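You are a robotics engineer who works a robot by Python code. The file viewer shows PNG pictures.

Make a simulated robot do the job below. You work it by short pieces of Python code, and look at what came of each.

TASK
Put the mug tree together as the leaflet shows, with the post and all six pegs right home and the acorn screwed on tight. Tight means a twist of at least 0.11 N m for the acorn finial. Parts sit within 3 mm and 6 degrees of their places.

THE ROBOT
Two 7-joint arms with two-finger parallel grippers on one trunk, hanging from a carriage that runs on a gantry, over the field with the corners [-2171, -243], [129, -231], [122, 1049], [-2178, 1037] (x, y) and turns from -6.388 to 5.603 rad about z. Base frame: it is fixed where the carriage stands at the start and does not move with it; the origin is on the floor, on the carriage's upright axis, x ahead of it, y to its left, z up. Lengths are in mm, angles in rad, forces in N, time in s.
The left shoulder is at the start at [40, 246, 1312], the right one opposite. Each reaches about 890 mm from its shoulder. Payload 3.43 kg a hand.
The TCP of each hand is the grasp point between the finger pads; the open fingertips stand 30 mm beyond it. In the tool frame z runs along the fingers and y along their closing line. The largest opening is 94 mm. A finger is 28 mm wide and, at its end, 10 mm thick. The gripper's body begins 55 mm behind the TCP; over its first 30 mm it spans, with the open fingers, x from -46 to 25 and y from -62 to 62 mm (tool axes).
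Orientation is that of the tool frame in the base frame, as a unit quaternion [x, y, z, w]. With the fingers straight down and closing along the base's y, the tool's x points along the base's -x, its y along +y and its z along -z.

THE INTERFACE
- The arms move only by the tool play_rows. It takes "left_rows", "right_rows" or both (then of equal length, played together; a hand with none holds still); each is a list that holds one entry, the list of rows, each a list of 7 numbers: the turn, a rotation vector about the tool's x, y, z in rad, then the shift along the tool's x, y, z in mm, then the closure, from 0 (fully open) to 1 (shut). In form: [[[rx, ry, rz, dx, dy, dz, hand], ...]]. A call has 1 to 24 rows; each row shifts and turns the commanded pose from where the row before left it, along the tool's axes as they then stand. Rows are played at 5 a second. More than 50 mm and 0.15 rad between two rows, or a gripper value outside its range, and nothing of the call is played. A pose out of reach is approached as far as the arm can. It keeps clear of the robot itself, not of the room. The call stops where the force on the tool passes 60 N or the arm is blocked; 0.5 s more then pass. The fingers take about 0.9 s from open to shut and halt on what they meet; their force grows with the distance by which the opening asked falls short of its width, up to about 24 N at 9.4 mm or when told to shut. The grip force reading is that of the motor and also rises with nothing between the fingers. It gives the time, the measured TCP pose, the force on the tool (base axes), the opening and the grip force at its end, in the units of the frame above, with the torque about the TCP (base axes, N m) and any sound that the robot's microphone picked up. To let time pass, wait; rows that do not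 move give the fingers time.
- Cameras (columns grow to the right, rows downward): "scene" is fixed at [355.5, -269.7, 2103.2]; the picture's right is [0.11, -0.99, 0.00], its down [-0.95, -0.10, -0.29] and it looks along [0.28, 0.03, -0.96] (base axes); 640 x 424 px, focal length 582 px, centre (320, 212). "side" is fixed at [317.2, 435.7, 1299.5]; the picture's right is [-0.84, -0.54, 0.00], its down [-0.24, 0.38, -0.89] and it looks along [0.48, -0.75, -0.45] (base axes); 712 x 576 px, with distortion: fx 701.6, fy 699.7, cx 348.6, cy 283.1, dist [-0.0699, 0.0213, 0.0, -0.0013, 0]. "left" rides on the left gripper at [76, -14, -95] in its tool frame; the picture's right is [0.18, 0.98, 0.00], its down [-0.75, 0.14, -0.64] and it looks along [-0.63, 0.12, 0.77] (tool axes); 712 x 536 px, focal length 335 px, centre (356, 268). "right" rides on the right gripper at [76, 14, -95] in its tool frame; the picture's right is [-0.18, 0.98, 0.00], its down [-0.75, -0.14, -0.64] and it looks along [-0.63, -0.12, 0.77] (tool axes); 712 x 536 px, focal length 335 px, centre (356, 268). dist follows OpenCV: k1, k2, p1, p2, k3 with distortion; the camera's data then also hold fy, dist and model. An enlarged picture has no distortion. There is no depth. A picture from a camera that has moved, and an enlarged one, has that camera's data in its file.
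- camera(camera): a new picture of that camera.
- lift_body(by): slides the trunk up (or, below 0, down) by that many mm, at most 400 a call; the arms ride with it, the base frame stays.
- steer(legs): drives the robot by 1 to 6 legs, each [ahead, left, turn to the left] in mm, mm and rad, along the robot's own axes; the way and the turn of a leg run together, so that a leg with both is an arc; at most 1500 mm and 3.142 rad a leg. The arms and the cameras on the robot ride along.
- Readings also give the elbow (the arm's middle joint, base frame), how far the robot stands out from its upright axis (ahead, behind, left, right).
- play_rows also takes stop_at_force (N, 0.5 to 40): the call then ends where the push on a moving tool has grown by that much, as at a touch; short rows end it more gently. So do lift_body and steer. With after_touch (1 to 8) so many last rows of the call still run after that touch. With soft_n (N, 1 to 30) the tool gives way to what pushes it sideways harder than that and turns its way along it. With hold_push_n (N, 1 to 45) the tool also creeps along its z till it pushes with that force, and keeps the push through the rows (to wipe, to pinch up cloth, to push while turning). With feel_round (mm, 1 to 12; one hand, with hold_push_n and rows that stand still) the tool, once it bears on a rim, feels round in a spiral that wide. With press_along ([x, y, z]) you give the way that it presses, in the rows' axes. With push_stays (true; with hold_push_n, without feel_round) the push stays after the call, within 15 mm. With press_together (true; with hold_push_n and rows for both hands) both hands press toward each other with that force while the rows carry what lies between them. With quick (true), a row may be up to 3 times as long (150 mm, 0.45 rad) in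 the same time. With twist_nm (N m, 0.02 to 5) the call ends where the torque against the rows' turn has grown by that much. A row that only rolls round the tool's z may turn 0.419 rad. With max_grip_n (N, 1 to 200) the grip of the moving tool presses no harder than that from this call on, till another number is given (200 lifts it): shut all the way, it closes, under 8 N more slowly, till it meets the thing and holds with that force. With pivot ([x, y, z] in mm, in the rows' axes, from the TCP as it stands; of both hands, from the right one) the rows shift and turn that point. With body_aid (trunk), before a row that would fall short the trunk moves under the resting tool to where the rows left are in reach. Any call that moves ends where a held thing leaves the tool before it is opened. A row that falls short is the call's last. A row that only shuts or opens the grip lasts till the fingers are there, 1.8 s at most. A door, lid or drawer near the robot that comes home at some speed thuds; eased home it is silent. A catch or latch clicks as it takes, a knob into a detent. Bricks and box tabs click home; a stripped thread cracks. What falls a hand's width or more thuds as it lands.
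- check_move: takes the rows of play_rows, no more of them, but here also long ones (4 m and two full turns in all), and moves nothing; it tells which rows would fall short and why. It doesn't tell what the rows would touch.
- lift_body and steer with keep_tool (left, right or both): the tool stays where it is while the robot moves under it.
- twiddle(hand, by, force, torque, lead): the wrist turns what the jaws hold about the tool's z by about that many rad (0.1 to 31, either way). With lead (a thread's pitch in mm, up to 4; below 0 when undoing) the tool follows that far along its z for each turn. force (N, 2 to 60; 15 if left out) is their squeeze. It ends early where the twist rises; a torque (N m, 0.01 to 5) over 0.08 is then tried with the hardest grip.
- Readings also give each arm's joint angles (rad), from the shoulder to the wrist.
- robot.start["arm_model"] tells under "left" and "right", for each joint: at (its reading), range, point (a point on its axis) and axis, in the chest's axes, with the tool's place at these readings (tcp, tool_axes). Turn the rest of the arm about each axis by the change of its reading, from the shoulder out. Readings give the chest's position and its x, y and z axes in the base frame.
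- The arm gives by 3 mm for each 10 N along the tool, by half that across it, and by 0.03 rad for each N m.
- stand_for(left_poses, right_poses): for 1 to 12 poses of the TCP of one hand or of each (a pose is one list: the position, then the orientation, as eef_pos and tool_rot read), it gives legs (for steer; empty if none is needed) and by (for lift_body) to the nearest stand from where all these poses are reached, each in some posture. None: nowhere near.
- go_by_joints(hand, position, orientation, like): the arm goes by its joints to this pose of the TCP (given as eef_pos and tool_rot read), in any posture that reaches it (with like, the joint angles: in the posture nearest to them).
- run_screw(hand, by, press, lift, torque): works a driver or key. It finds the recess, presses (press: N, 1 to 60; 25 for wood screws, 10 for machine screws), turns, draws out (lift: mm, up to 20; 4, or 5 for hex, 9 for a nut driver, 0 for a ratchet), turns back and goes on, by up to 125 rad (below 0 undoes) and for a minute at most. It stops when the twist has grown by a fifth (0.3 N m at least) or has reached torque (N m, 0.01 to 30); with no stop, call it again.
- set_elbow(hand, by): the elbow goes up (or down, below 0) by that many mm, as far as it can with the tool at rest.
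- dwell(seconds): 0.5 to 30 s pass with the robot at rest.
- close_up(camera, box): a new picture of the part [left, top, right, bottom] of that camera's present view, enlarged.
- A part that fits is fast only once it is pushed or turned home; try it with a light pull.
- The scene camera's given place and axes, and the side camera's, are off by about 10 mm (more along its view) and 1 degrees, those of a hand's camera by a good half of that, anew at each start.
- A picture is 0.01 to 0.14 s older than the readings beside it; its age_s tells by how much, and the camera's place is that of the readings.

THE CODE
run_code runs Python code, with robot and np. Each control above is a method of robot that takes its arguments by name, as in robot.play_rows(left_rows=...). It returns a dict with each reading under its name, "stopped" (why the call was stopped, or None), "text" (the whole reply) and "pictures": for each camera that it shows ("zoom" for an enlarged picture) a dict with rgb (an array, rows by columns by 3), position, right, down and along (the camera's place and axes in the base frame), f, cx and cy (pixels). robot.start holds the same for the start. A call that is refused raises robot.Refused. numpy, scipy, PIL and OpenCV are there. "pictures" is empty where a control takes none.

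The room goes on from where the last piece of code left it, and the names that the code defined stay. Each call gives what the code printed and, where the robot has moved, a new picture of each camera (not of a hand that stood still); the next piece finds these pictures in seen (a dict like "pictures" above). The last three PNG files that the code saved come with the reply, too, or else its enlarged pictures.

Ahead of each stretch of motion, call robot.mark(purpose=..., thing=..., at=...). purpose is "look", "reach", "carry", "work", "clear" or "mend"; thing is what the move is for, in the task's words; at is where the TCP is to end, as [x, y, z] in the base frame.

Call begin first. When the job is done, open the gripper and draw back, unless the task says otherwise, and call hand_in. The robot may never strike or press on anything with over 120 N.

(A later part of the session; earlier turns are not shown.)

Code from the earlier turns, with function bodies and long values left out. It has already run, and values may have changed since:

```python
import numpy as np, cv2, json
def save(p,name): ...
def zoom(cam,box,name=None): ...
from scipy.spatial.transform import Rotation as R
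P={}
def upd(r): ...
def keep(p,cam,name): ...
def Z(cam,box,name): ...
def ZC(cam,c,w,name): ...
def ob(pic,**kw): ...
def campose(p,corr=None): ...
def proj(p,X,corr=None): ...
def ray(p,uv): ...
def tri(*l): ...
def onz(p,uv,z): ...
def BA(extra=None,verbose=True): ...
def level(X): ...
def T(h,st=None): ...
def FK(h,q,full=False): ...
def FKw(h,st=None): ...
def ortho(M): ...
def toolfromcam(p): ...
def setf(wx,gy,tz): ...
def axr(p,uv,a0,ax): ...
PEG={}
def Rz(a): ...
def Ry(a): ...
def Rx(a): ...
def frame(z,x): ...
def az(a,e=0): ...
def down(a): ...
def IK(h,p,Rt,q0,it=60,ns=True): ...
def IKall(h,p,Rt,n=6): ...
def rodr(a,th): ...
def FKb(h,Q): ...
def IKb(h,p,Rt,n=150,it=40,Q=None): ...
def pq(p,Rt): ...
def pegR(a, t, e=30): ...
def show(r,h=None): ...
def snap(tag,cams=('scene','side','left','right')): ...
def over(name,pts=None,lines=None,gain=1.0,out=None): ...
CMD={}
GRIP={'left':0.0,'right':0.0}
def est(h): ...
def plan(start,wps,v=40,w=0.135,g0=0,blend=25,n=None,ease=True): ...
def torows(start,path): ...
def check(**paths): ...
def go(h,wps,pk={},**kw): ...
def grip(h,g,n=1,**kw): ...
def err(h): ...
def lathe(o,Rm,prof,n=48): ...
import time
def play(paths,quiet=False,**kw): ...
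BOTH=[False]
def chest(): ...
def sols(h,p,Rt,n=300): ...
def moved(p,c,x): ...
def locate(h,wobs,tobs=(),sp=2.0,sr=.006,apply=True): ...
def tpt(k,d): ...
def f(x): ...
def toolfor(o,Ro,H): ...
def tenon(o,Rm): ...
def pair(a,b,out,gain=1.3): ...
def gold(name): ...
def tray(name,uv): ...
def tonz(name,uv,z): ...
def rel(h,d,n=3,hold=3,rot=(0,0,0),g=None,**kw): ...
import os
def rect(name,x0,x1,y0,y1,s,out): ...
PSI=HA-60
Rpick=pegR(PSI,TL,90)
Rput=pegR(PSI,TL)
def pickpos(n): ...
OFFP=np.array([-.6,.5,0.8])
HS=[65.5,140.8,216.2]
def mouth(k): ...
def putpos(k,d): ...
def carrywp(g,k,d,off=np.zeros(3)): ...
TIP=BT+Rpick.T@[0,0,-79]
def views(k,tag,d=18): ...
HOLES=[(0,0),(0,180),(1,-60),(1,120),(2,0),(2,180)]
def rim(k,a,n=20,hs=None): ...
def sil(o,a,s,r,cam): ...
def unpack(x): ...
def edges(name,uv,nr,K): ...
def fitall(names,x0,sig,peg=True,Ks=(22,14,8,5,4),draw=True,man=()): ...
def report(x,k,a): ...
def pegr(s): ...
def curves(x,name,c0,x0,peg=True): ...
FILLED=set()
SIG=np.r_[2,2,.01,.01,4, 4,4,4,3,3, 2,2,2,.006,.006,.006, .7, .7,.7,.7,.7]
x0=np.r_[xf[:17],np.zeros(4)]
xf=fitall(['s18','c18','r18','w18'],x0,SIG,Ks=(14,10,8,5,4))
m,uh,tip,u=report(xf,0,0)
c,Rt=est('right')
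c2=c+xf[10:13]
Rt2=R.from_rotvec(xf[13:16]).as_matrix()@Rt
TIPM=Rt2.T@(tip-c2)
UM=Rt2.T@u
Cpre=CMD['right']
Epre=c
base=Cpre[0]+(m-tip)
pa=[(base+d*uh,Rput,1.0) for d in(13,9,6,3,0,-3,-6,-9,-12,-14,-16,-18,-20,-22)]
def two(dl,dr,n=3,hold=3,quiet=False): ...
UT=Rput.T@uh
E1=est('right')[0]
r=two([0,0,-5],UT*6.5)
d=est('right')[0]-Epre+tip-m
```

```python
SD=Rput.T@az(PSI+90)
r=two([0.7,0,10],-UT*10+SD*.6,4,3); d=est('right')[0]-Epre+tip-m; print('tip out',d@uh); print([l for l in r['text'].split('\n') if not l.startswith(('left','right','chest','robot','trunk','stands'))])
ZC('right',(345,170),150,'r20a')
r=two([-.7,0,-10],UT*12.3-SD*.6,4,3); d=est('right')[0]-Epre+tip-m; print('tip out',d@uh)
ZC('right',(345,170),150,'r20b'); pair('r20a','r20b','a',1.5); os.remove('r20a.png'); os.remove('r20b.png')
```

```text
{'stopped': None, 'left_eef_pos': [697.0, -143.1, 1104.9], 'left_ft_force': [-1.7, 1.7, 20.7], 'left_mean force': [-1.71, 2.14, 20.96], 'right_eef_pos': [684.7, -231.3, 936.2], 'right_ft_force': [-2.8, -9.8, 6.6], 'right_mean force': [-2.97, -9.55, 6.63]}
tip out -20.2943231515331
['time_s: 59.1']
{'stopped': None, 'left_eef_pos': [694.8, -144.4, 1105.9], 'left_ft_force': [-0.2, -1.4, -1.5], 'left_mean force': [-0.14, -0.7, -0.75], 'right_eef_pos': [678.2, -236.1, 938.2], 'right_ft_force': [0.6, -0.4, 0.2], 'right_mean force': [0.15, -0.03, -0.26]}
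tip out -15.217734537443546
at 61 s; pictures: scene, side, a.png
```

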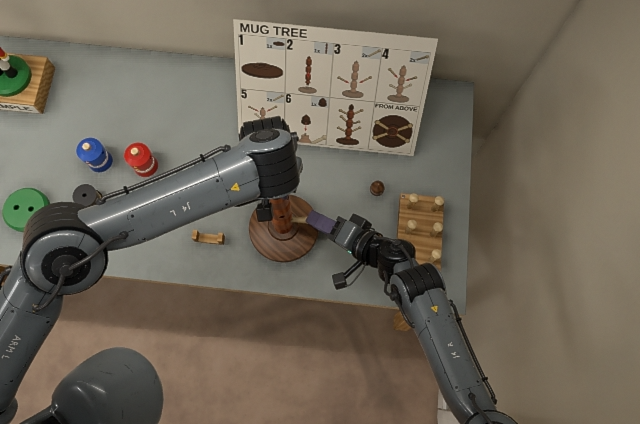

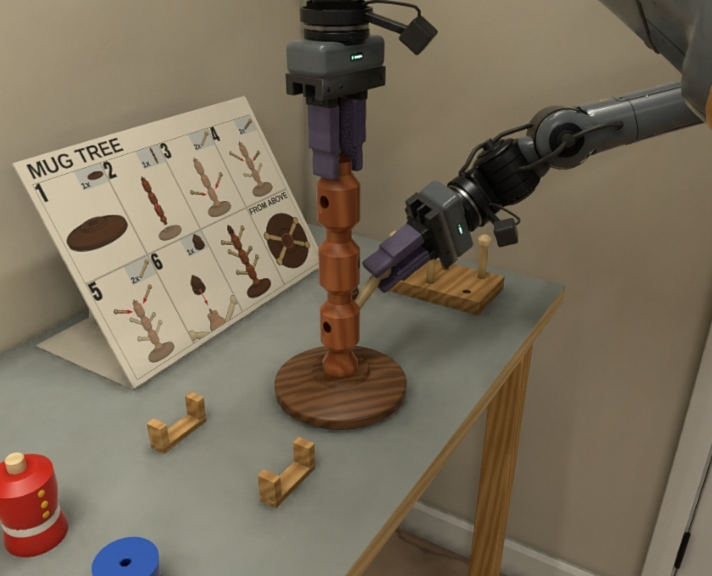

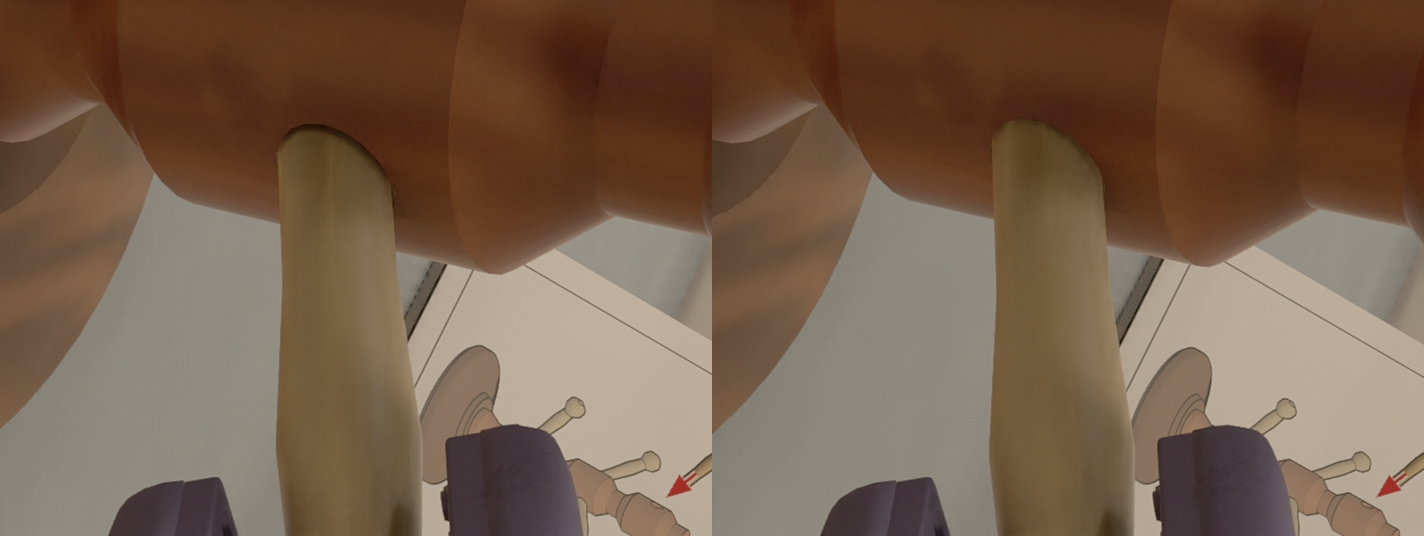

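```python
BOTH[0]=False
def brief(r):
    print({k:v for k,v in r.items() if k.endswith(('ft_force','mean force','moment','grip_width','eef_pos')) or k in('stopped','time_s')})
    ex=[l for l in r['text'].split('\n') if not l.startswith(('left_','right_','chest','robot','trunk','stands','time','left joints','right joints'))]
    if ex: print(ex)
c,Rt=est('right'); CMD['right']=(c,Rput); print(np.degrees(R.from_matrix(Rt@Rput.T).as_rotvec()))
cl,Rl=est('left'); print(cl,np.degrees(R.from_matrix(Rl@down(172).T).as_rotvec())); CMD['left']=(cl,down(172)); LP=cl.copy(); LA=[172.]
home=c-uh*6+az(PSI+90)*.8
robot.mark(purpose='work',thing='peg',at=home.tolist())
r=play({'right':plan(CMD['right'],[(home,Rput)],g0=1,n=3,ease=False)+[(home,Rput,1.)]*2},quiet=True); brief(r); print('tip out',(est('right')[0]-Epre+tip-m)@uh)
def turnpath(n0,n1,n,a1,p1=None):
    a0=LA[0]; p0=CMD['left'][0]; p1=p0 if p1 is None else p1; out=[]
    k=n1-n0; sp=np.minimum(1,np.minimum(np.arange(1,k+1),np.arange(k,0,-1))/3.); u=np.r_[np.zeros(n0),np.cumsum(sp)/sp.sum(),np.ones(n-n1)]
    LA[0]=a1; return [(p0+(p1-p0)*v,down(a0+(a1-a0)*v),1.0) for v in u]
if np.array(r['right_mean force'])@uh>2:
    g=pickpos('cp')+OFFP+[0.6,0,-1.0]
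    robot.mark(purpose='clear',thing='peg',at=(home+uh*45).tolist())
    r=grip('right',.57,1,quiet=True)
    pa=plan(CMD['right'],[(home+uh*50,Rput),(g+[0,8,62],Rpick),(g,Rpick)],g0=.57,v=25,w=.125,blend=20); n=len(pa); print(n,check(right=pa))
    robot.mark(purpose='reach',thing='peg',at=g.tolist())
    r=play({'right':pa,'left':turnpath(n-6,n,n,152)},quiet=True); brief(r); time.sleep(.3); err('right'); err('left')
    ZC('side',(341,365),180,'s21')
```

```text
[ 0.085 -0.036 -0.061]
[ 695.558 -144.491 1105.386] [ 0.045  0.181 -0.223]
{'stopped': None, 'time_s': 61.7, 'left_eef_pos': [694.7, -144.5, 1105.9], 'left_ft_force': [0.5, -1.0, -1.0], 'left_mean force': [-0.17, 0.33, -0.32], 'left_moment': [-0.05, -0.05, 0.03], 'left_grip_width': 27.2, 'right_eef_pos': [679.9, -231.4, 936.1], 'right_ft_force': [-1.4, -1.2, 0.9], 'right_mean force': [-1.43, -1.22, 1.34], 'right_moment': [0.03, 0.02, 0.09], 'right_grip_width': 19.6}
tip out -20.401241975260678
at 62 s; pictures: scene, right, side
```

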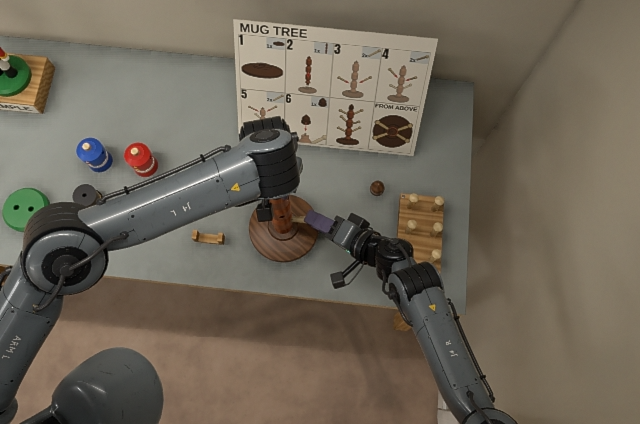

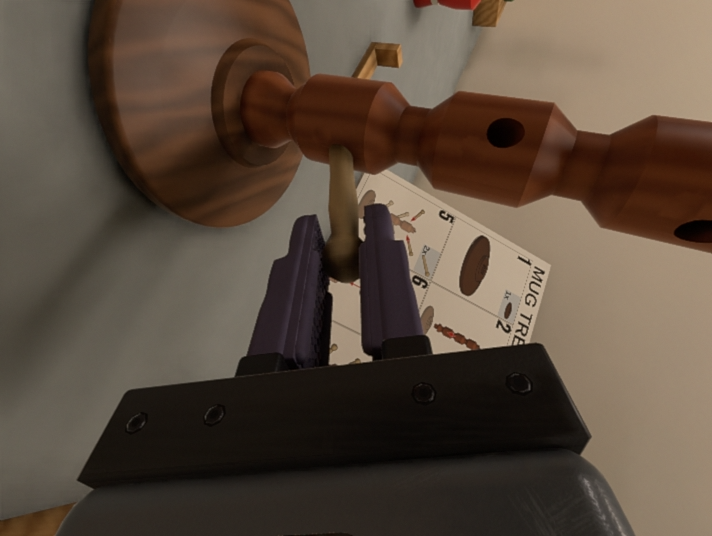

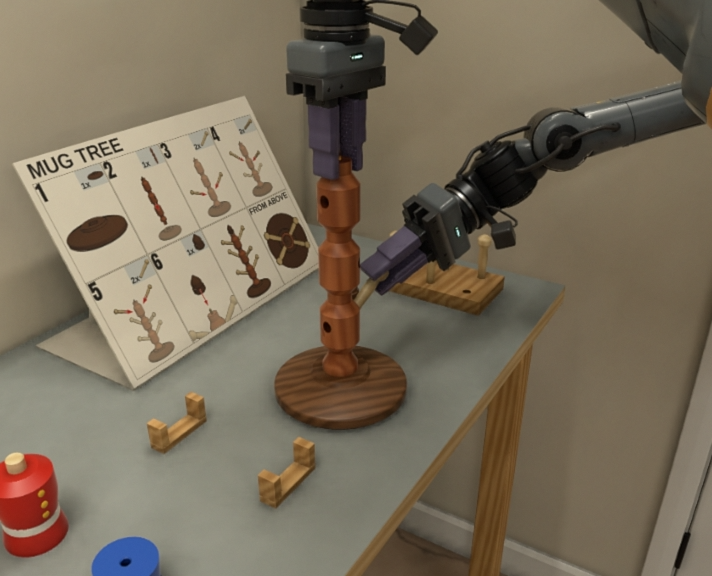

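```python
g=pickpos('cp')+OFFP+[0.6,0,-1.0]
robot.mark(purpose='clear',thing='peg',at=(home+uh*45).tolist())
r=grip('right',.57,1,quiet=True)
pa=plan(CMD['right'],[(home+uh*50,Rput),(g+[0,4,62],Rpick),(g,Rpick)],g0=.57,v=25,w=.125,blend=20); n=len(pa); print(n,check(right=pa))
robot.mark(purpose='reach',thing='peg',at=g.tolist())
r=play({'right':pa,'left':turnpath(n-6,n,n,152)},quiet=True); brief(r); time.sleep(.3); err('right'); err('left')
ZC('side',(341,365),180,'s21')
```

```text
15 every row is in reach
{'stopped': None, 'time_s': 65.9, 'left_eef_pos': [694.3, -144.1, 1105.9], 'left_ft_force': [-0.4, -0.6, -0.7], 'left_moment': [-0.02, -0.03, 0.24], 'left_grip_width': 26.8, 'right_eef_pos': [707.5, -424.9, 894.0], 'right_ft_force': [0.1, -0.2, -0.4], 'right_moment': [0.01, -0.03, 0.03], 'right_grip_width': 40.4}
right pos [ 708.204 -424.502  893.61 ] vs cmd [-0.426  0.213 -1.285] [-0.097 -0.111 -0.257]
left pos [ 694.731 -144.196 1105.564] vs cmd [-0.827  0.295  0.178] [0.14  0.224 0.305]
at 66 s; pictures: scene, right, left, side, s21.png
```

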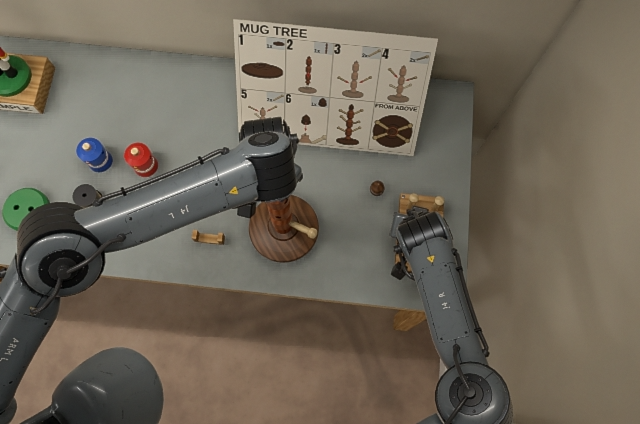

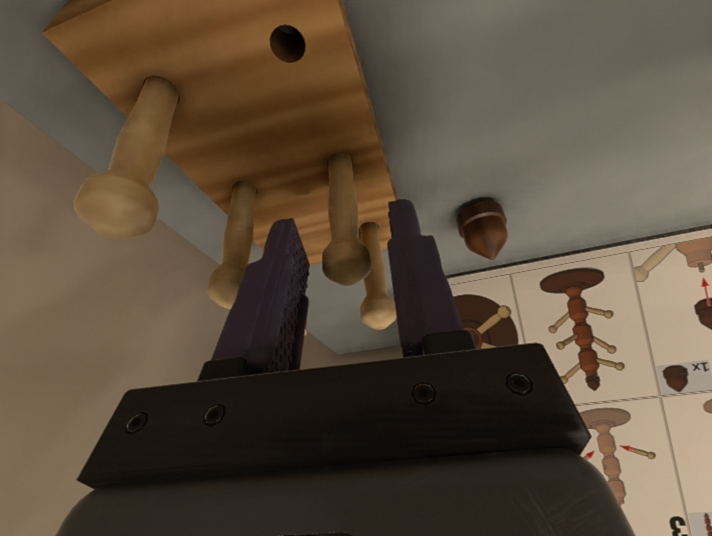

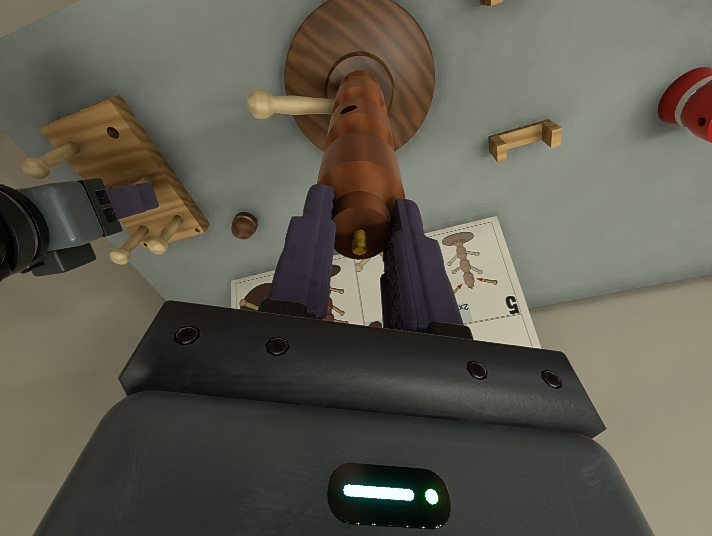

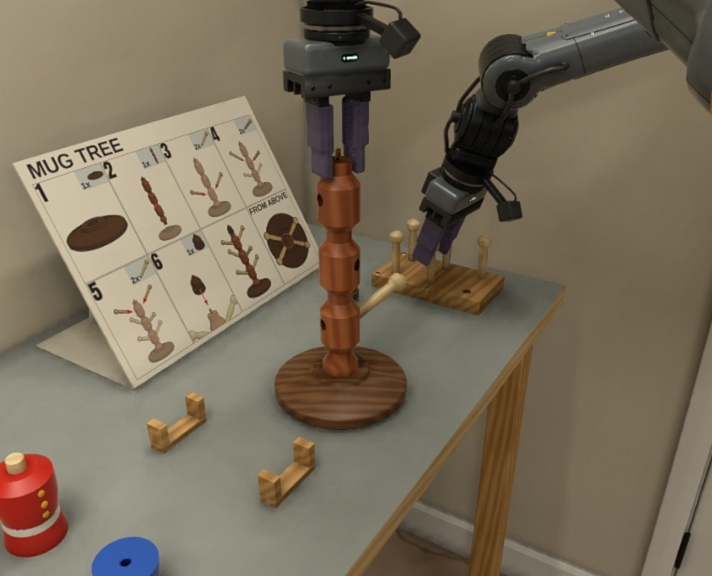

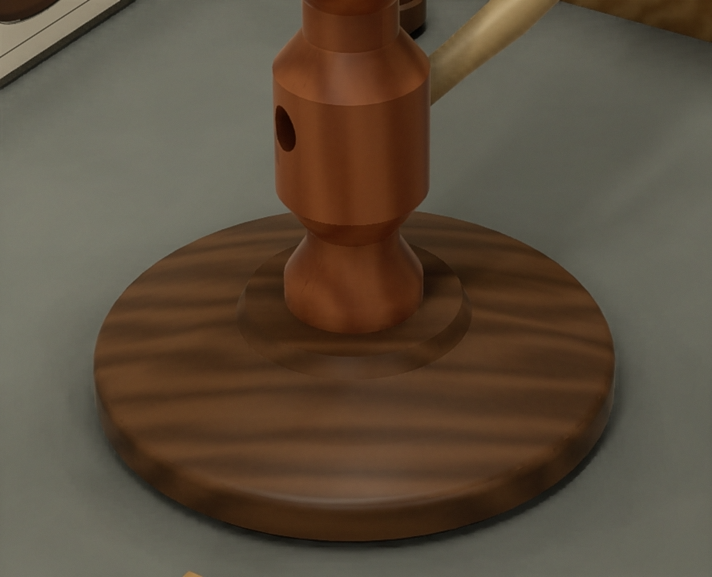

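```python
r=grip('right',1.0,1,quiet=True); brief(r)
def carry(g,k,a1,off,d=18,p1=None,nmin=0):
    robot.mark(purpose='carry',thing='peg',at=putpos(k,-17).tolist())
    pa=plan(CMD['right'],carrywp(g,k,d,np.array(off)),g0=1,v=25,w=.125,blend=20)
    if len(pa)<nmin: pa=plan(CMD['right'],carrywp(g,k,d,np.array(off)),g0=1,v=25,w=.125,blend=20,n=nmin)
    n=len(pa); a0=LA[0]; pl=turnpath(0,n-1,n,a1,p1); ck=check(right=pa,left=pl); print(n,ck)
    if 'fall short' in ck: LA[0]=a0; raise RuntimeError
    r=play({'right':pa,'left':pl},quiet=True); brief(r); time.sleep(.4); err('right'); err('left')
assert 18.5<r['right_grip_width']<21.5
carry(g,0,172-182,[-.5,0,.3],nmin=16)
views(0,'22'); ZC('right',(470,120),460,'w22'); snap('22',['left'])
```

```text
{'stopped': None, 'time_s': 66.8, 'left_eef_pos': [694.3, -144.2, 1105.9], 'left_ft_force': [-0.3, 0.1, -0.5], 'left_mean force': [0.15, -0.04, 0.05], 'left_moment': [-0.01, -0.02, 0.21], 'left_grip_width': 26.8, 'right_eef_pos': [707.3, -423.7, 894.7], 'right_ft_force': [-0.6, -0.4, 0.3], 'right_mean force': [0.07, 0.16, 0.18], 'right_moment': [0.0, -0.01, 0.04], 'right_grip_width': 19.5}
16 every row is in reach
{'stopped': None, 'time_s': 70.3, 'left_eef_pos': [694.3, -144.4, 1106.0], 'left_ft_force': [-0.5, 0.2, -0.1], 'left_moment': [-0.02, -0.01, 0.22], 'left_grip_width': 27.2, 'right_eef_pos': [677.4, -259.5, 953.5], 'right_ft_force': [1.3, 0.7, 0.1], 'right_moment': [0.04, 0.06, 0.03], 'right_grip_width': 19.5}
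right pos [ 676.906 -259.96   953.364] vs cmd [ 1.077  1.922 -0.099] [-0.063 -0.108 -0.039]
left pos [ 695.354 -144.622 1104.896] vs cmd [-0.203 -0.131 -0.49 ] [0.351 0.077 0.113]
at 70 s; pictures: scene, right, left, side, c22.png, r22.png, w22.png
```

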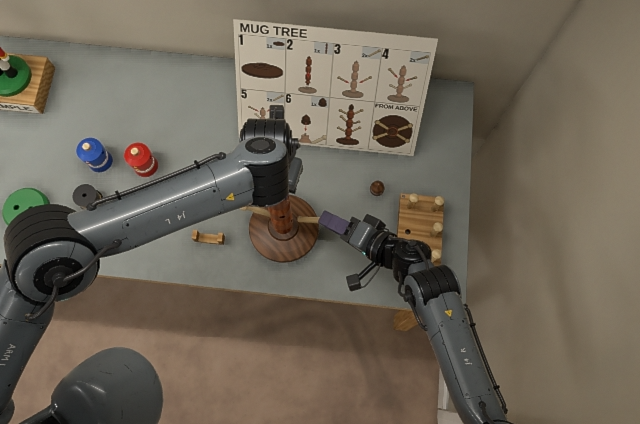

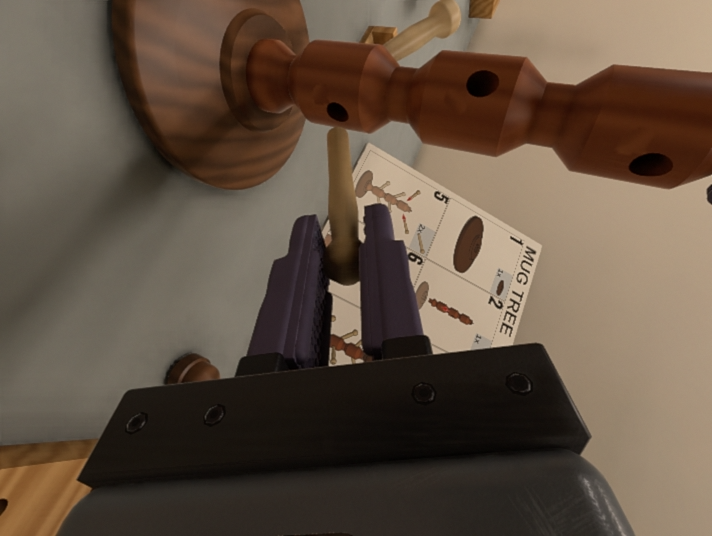

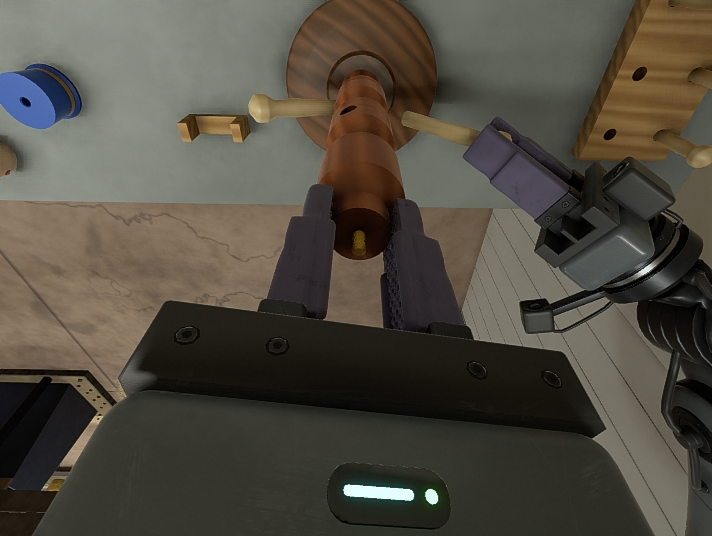

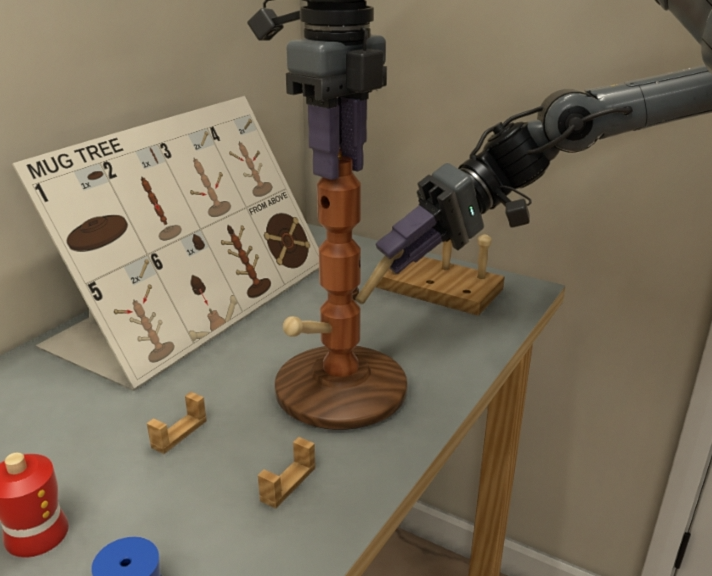

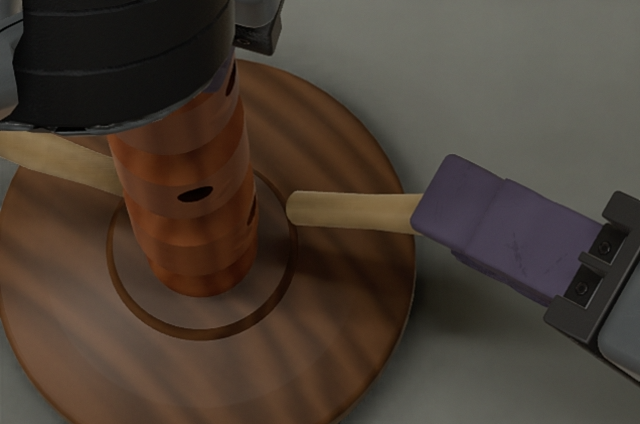

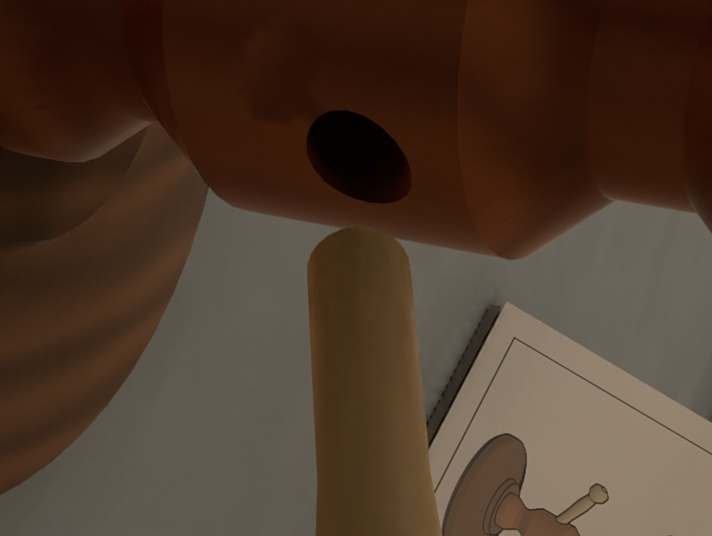

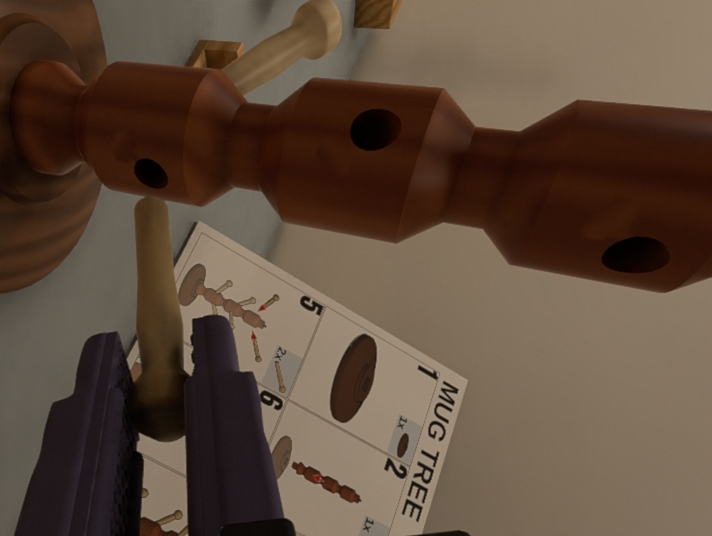

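```python
FILLED={(0,0)}
def measure(tag,yaw,k,a,Ks=(24,16,10,8,5,4,4)):
    global xf,m,uh,tip,u,Epre
    c,Rt=est('right'); Epre=c
    x0=np.r_[xf[:2],0,0,yaw,c+[-1.5,-.7,-1.3]+Rt@TIPM,PSI,30,-1.5,-.7,-1.3,0,0,0,0,-.2,0,0,.6]
    xf=fitall(['w'+tag,'s'+tag,'c'+tag,'r'+tag],x0,SIG,Ks=Ks); m,uh,tip,u=report(xf,k,a); print(xf[17:])
TIPM=TIPM+[-1,-.8,-1]
measure('22',PSI-180,0,180)
```

```text
n 418 med 0.4904668262835781
post [ 694.118 -143.546] [0.172 0.304] -276.1759146669966 dz -0.08924041094220042 | hand [-0.119 -1.538 -0.938] [ 0.207  0.115 -0.044]
tip: out 16.34141588621141 side 1.352972629070429 up -1.0267719880498927 | angle side 0.22005963821774432 up 0.07130257217438232
[-0.178 -0.023  0.205  0.623]
at 70 s; pictures: s22.png, c22.png, r22.png
```

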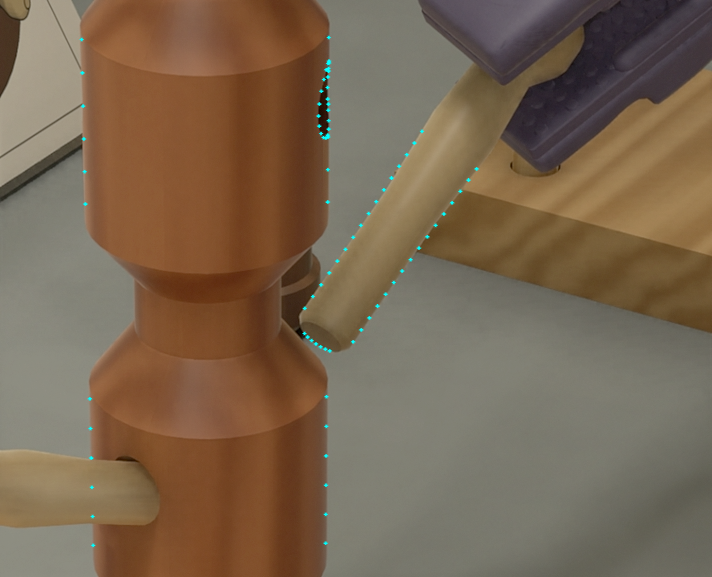

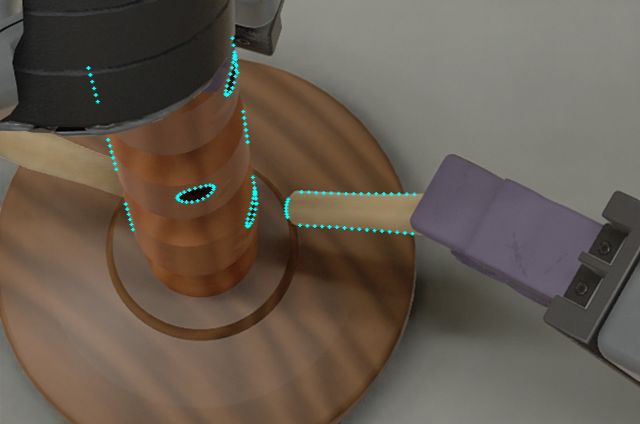

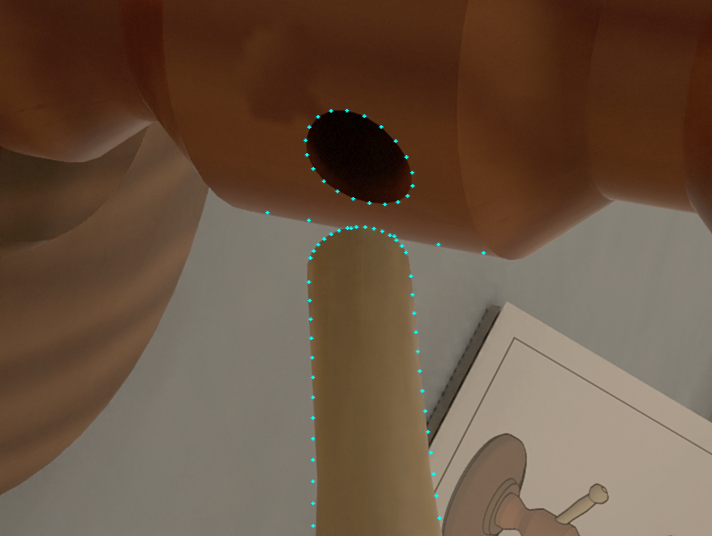

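```python
def insert(tag,Ri=None):
    global home,TIPM,depth
    c,Rt=est('right'); c2=c+xf[10:13]; Rt2=R.from_rotvec(xf[13:16]).as_matrix()@Rt; TIPM=Rt2.T@(tip-c2); print('tip in tool',TIPM)
    Ri=CMD['right'][1] if Ri is None else Ri
    base=CMD['right'][0]+(m-tip)+(CMD['right'][1]-Ri)@TIPM
    robot.mark(purpose='work',thing='peg',at=(base-20*uh).tolist())
    pa=[(base+d*uh,Ri,1.0) for d in(12,8,5,2,-1,-4,-8,-12,-16,-19,-21,-22.8,-22.8,-22.8)]
    r=play({'right':pa},quiet=True,stop_at_force=6)
    if not r['stopped']: brief(r)
    e,Re=est('right'); d=e+Re@TIPM-(c+Rt@TIPM)+tip-m; depth=-d@uh; print('depth',depth,d-uh*(d@uh))
    if r['stopped']: CMD['right']=(base-uh*(depth+.5),Ri)
    home=CMD['right'][0]; ZC('right',(345,170),150,'i'+tag); over('i'+tag,gain=1.4)
    return r
r=insert('23')
```

```text
tip in tool [26.519 -0.903 90.668]
{'stopped': None, 'time_s': 73.3, 'left_eef_pos': [694.3, -144.6, 1106.0], 'left_ft_force': [-0.1, 0.8, 0.3], 'left_mean force': [0.16, 1.16, -0.02], 'left_moment': [0.02, 0.0, 0.15], 'left_grip_width': 27.2, 'right_eef_pos': [679.1, -229.8, 936.3], 'right_ft_force': [-1.1, -4.5, 2.8], 'right_mean force': [-0.85, -4.96, 2.8], 'right_moment': [0.0, -0.01, 0.01], 'right_grip_width': 19.6}
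depth 18.714582247097365 [ 0.286 -0.376 -0.6  ]
at 73 s; pictures: scene, right, side, i23.png
```

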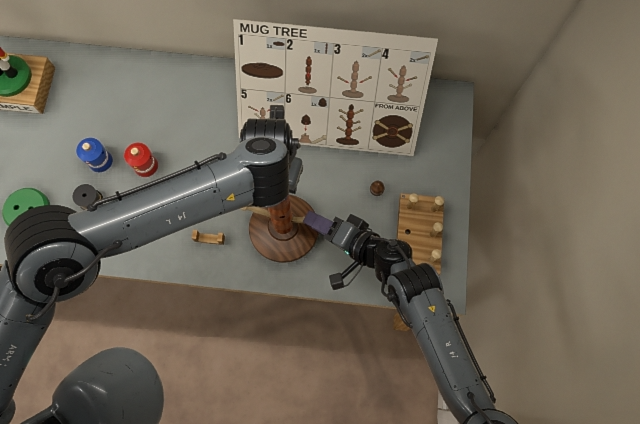

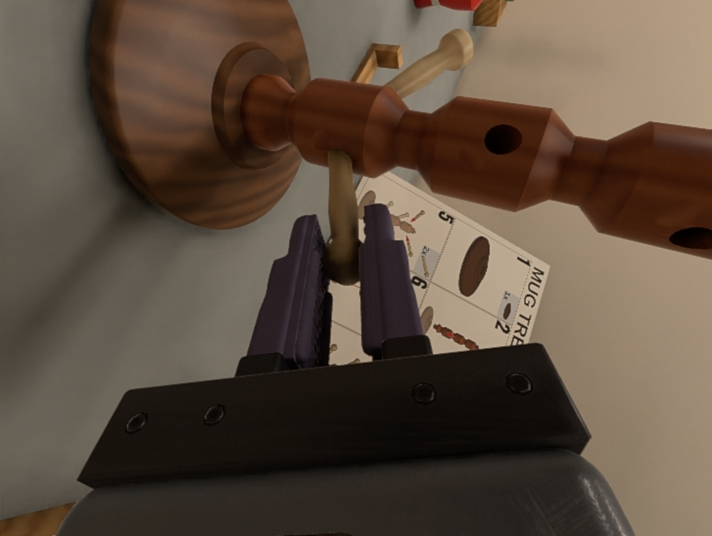

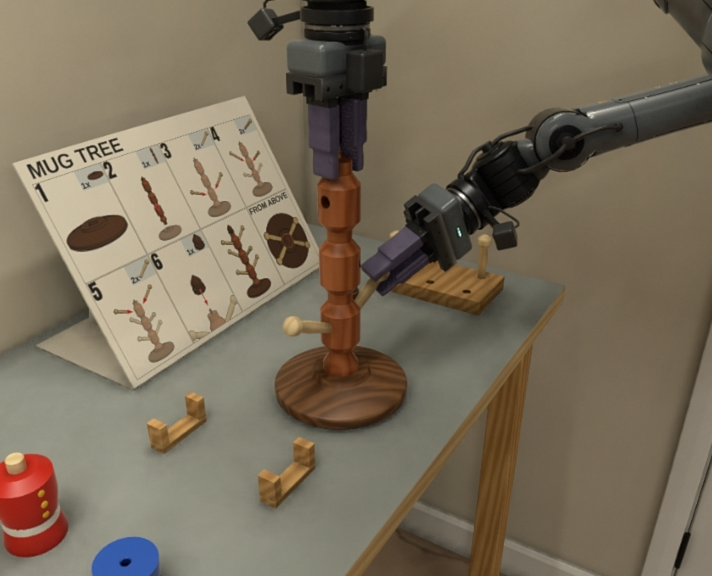

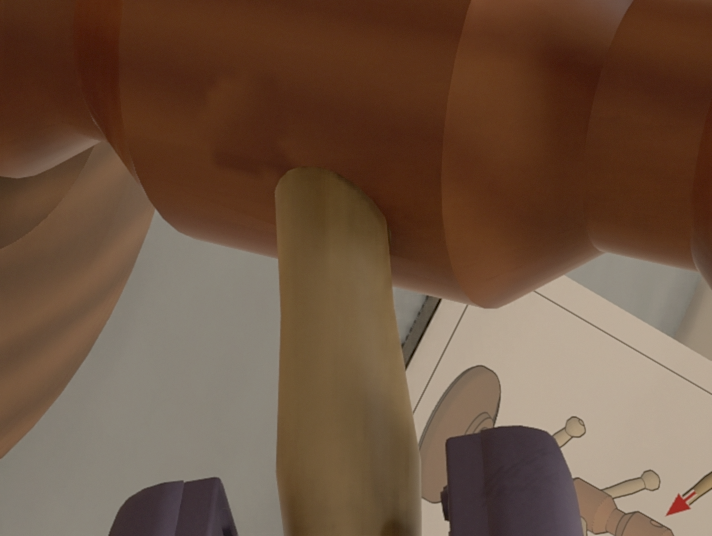

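```python
def fetch(n,tag):
    global g
    g=pickpos(n)+OFFP+[0.6,0,0]
    robot.mark(purpose='clear',thing='peg',at=(home+uh*45).tolist())
    r=grip('right',.57,1,quiet=True)
    robot.mark(purpose='reach',thing='peg',at=g.tolist())
    r=go('right',[(home+uh*52,CMD['right'][1]),(g+[0,2,62],Rpick),(g,Rpick)],dict(v=25,w=.125,blend=20),quiet=True); err('right')
    assert not r['stopped'] and np.linalg.norm(r['right_ft_force'])<3
    ZC('right',(345,190),300,'g'+tag); print('ball pixel wanted',proj('g'+tag,PEG[n]))
    r=grip('right',1.0,1,quiet=True); brief(r); assert 18.5<r['right_grip_width']<21.5
FILLED.add((0,180))
fetch('pp','24')
carry(g,1,51.5,[-1.2,0,.8])
def wide(tag,k):
    ZC('right',[(470,120),(345,110),(230,110)][k],460,'w'+tag)
views(1,'24'); wide('24',1)
measure('24',PSI-120,1,120)
```

```text
right pos [ 768.58  -424.489  894.447] vs cmd [-0.14   0.019 -1.448] [ 0.189 -0.006  0.141]
ball pixel wanted [357.628 430.349]
{'stopped': None, 'time_s': 79.5, 'left_eef_pos': [696.7, -143.7, 1105.1], 'left_ft_force': [1.0, 0.3, -0.2], 'left_mean force': [0.06, -0.28, -0.11], 'left_moment': [-0.04, 0.01, 0.14], 'left_grip_width': 27.2, 'right_eef_pos': [768.4, -424.2, 895.1], 'right_ft_force': [0.1, -0.9, -1.1], 'right_mean force': [0.17, 0.14, -0.06], 'right_moment': [-0.02, -0.02, 0.04], 'right_grip_width': 19.4}
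13 every row is in reach
{'stopped': None, 'time_s': 82.4, 'left_eef_pos': [696.4, -143.2, 1105.1], 'left_ft_force': [0.9, -0.7, 0.9], 'left_moment': [0.01, -0.01, -0.21], 'left_grip_width': 26.8, 'right_eef_pos': [675.2, -260.2, 1028.9], 'right_ft_force': [0.4, 0.3, -0.4], 'right_moment': [-0.02, 0.02, 0.0], 'right_grip_width': 19.3}
right pos [ 675.659 -260.71  1027.947] vs cmd [ 0.529  1.171 -1.316] [-0.161 -0.076 -0.184]
left pos [ 695.826 -143.061 1105.66 ] vs cmd [0.268 1.43  0.273] [-0.076  0.023 -0.639]
n 377 med 0.4935372569561052
post [ 694.349 -144.222] [-0.094  0.229] -224.9992464327191 dz -0.4627766918583546 | hand [-2.598 -1.798  1.375] [ 0.051  0.012 -0.655]
tip: out 15.594554546169784 side 5.109898835343757 up -0.4111409758126456 | angle side 7.316127416995993 up -0.0464601442526469
[-0.186 -0.128  0.077  0.856]
at 82 s; pictures: scene, right, left, side, s24.png, c24.png, r24.png
```

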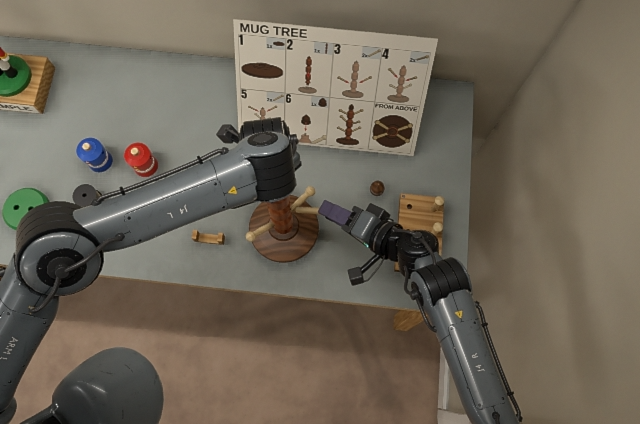

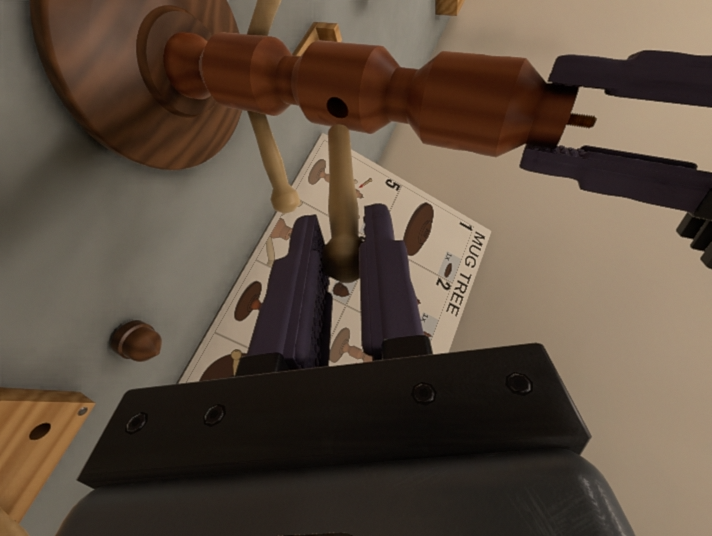

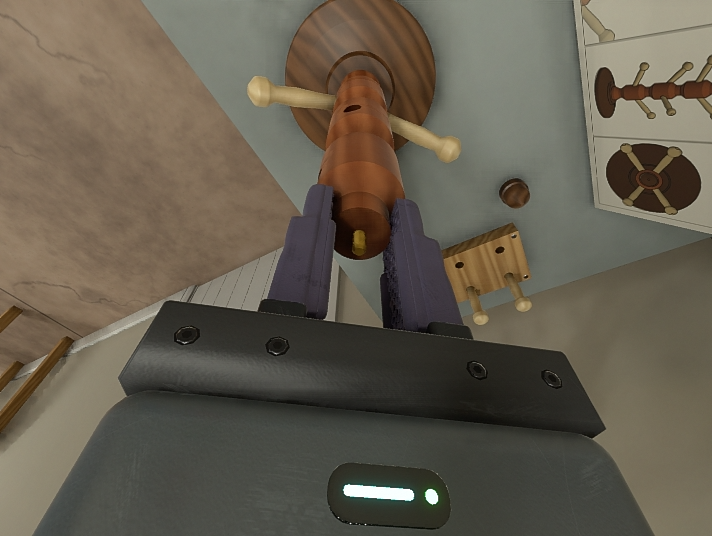

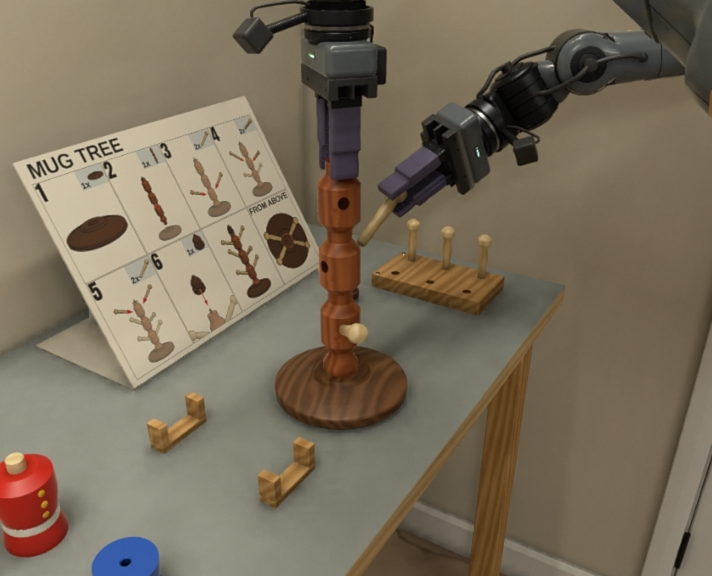

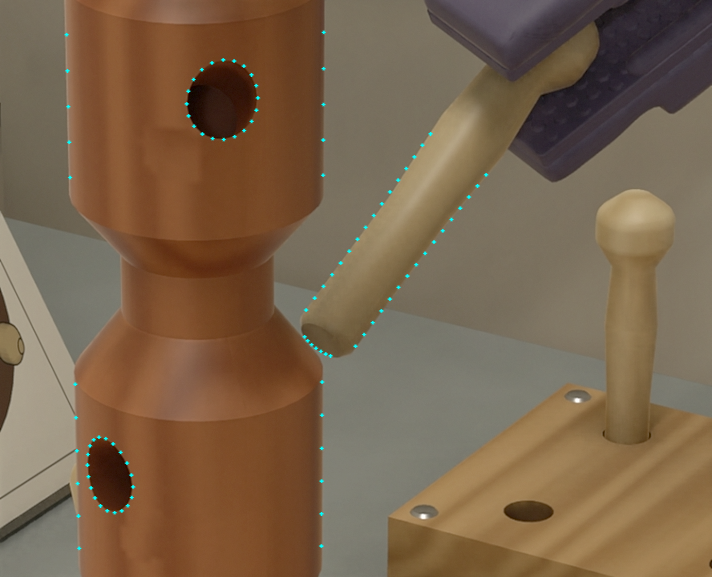

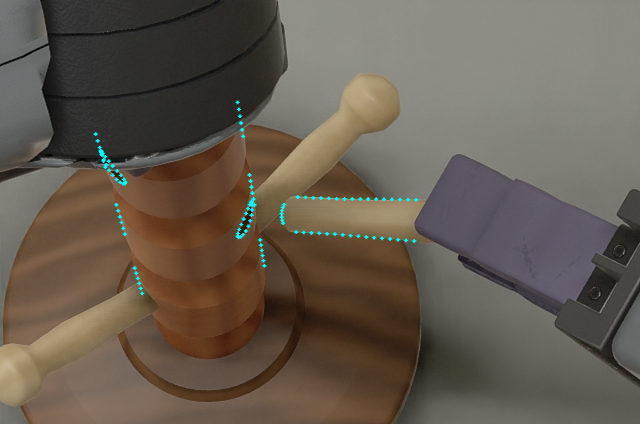

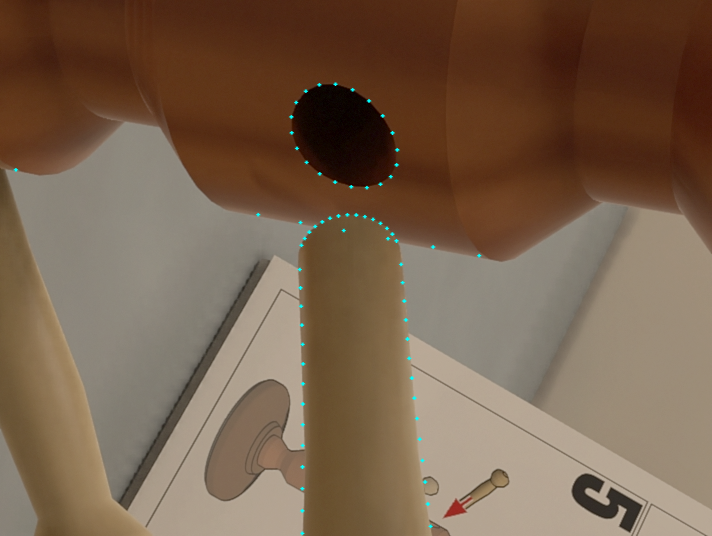

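```python
def trim(da):
    robot.mark(purpose='work',thing='post',at=LP.tolist())
    r=play({'left':turnpath(0,3,3,LA[0]+da)},quiet=True); brief(r); time.sleep(.3)
trim(8.5); views(1,'25'); wide('25',1); measure('25',PSI-120,1,120)
```

```text
{'stopped': None, 'time_s': 83.4, 'left_eef_pos': [696.5, -143.8, 1105.1], 'left_ft_force': [0.7, 1.0, 1.1], 'left_moment': [-0.03, 0.02, -0.23], 'left_grip_width': 26.8, 'right_eef_pos': [675.3, -260.3, 1029.2], 'right_ft_force': [0.0, -0.1, 0.4], 'right_moment': [-0.01, -0.02, 0.02], 'right_grip_width': 19.3}
n 379 med 0.4968975290218245
post [ 694.494 -143.997] [0.131 0.235] -216.94570523509762 dz -0.5031362592385163 | hand [-2.475 -1.345  1.161] [-0.072  0.093 -0.399]
tip: out 15.332321534963578 side -0.5118217094792072 up -0.24108857877835305 | angle side 0.4579806331753185 up -0.018551140882527753
[-0.198 -0.148 -0.121  0.848]
at 83 s; pictures: scene, left, side, s25.png, c25.png, r25.png
```

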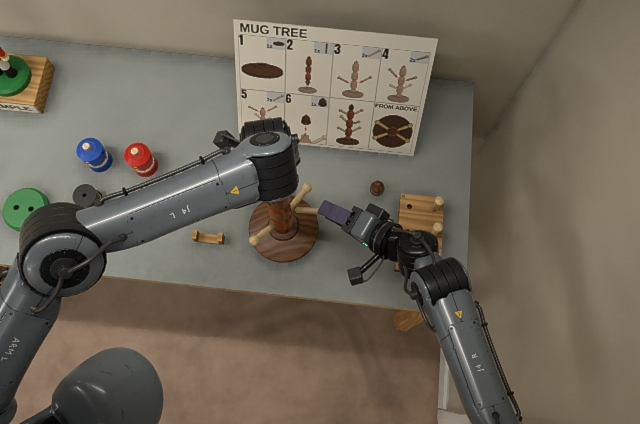

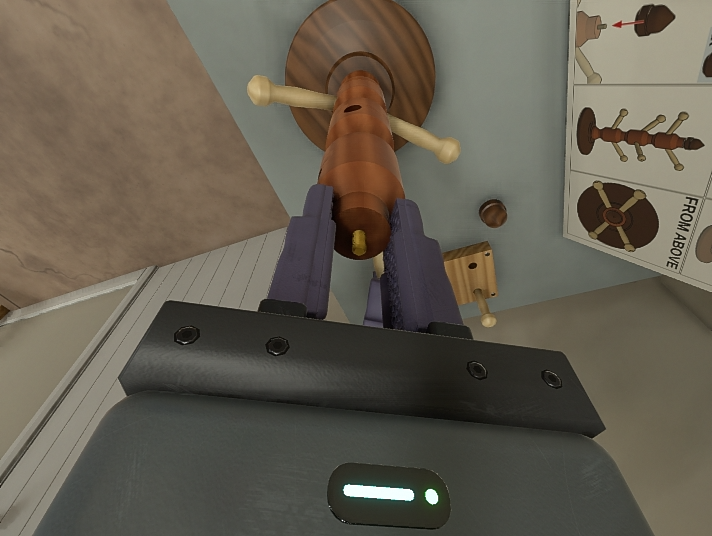

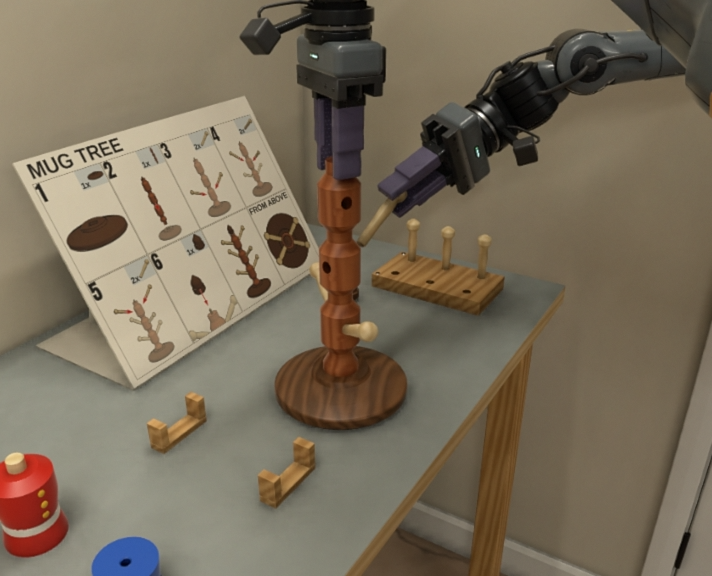

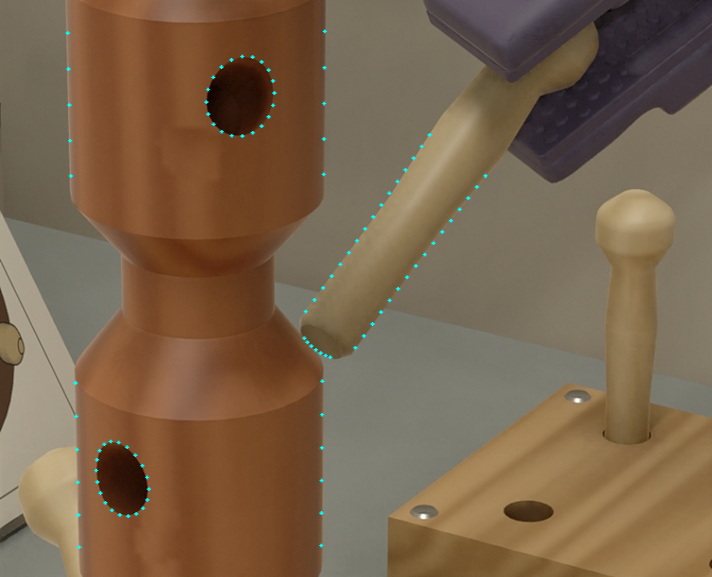

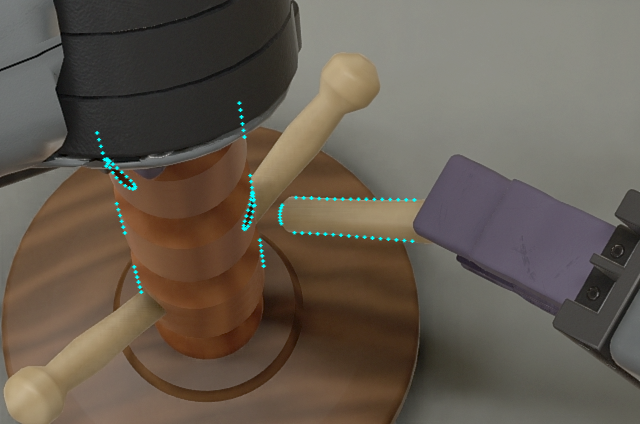

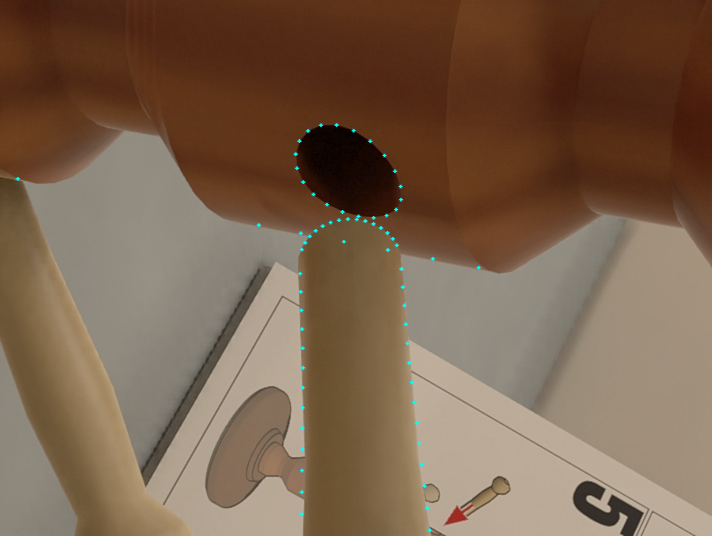

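```python
for uv in((350,81),(33,394)):
    b=onz('c25',uv,832.1+65.5+29); print('knob radius',np.linalg.norm(b[:2]-xf[:2]))
r=insert('26')
```

```text
knob radius 78.86809685683737
knob radius 79.54568462154658
tip in tool [26.498 -0.941 93.439]
{'stopped': None, 'time_s': 86.4, 'left_eef_pos': [696.7, -143.7, 1105.1], 'left_ft_force': [-0.6, 2.6, -0.3], 'left_mean force': [0.38, 2.2, 0.24], 'left_moment': [-0.02, 0.0, -0.2], 'left_grip_width': 26.8, 'right_eef_pos': [680.2, -231.0, 1011.7], 'right_ft_force': [-1.7, -3.5, 1.6], 'right_mean force': [-1.08, -3.69, 2.11], 'right_moment': [-0.01, 0.03, 0.01], 'right_grip_width': 19.3}
depth 19.222974733778443 [0.514 0.333 0.682]
at 86 s; pictures: scene, right, side, i26.png
```

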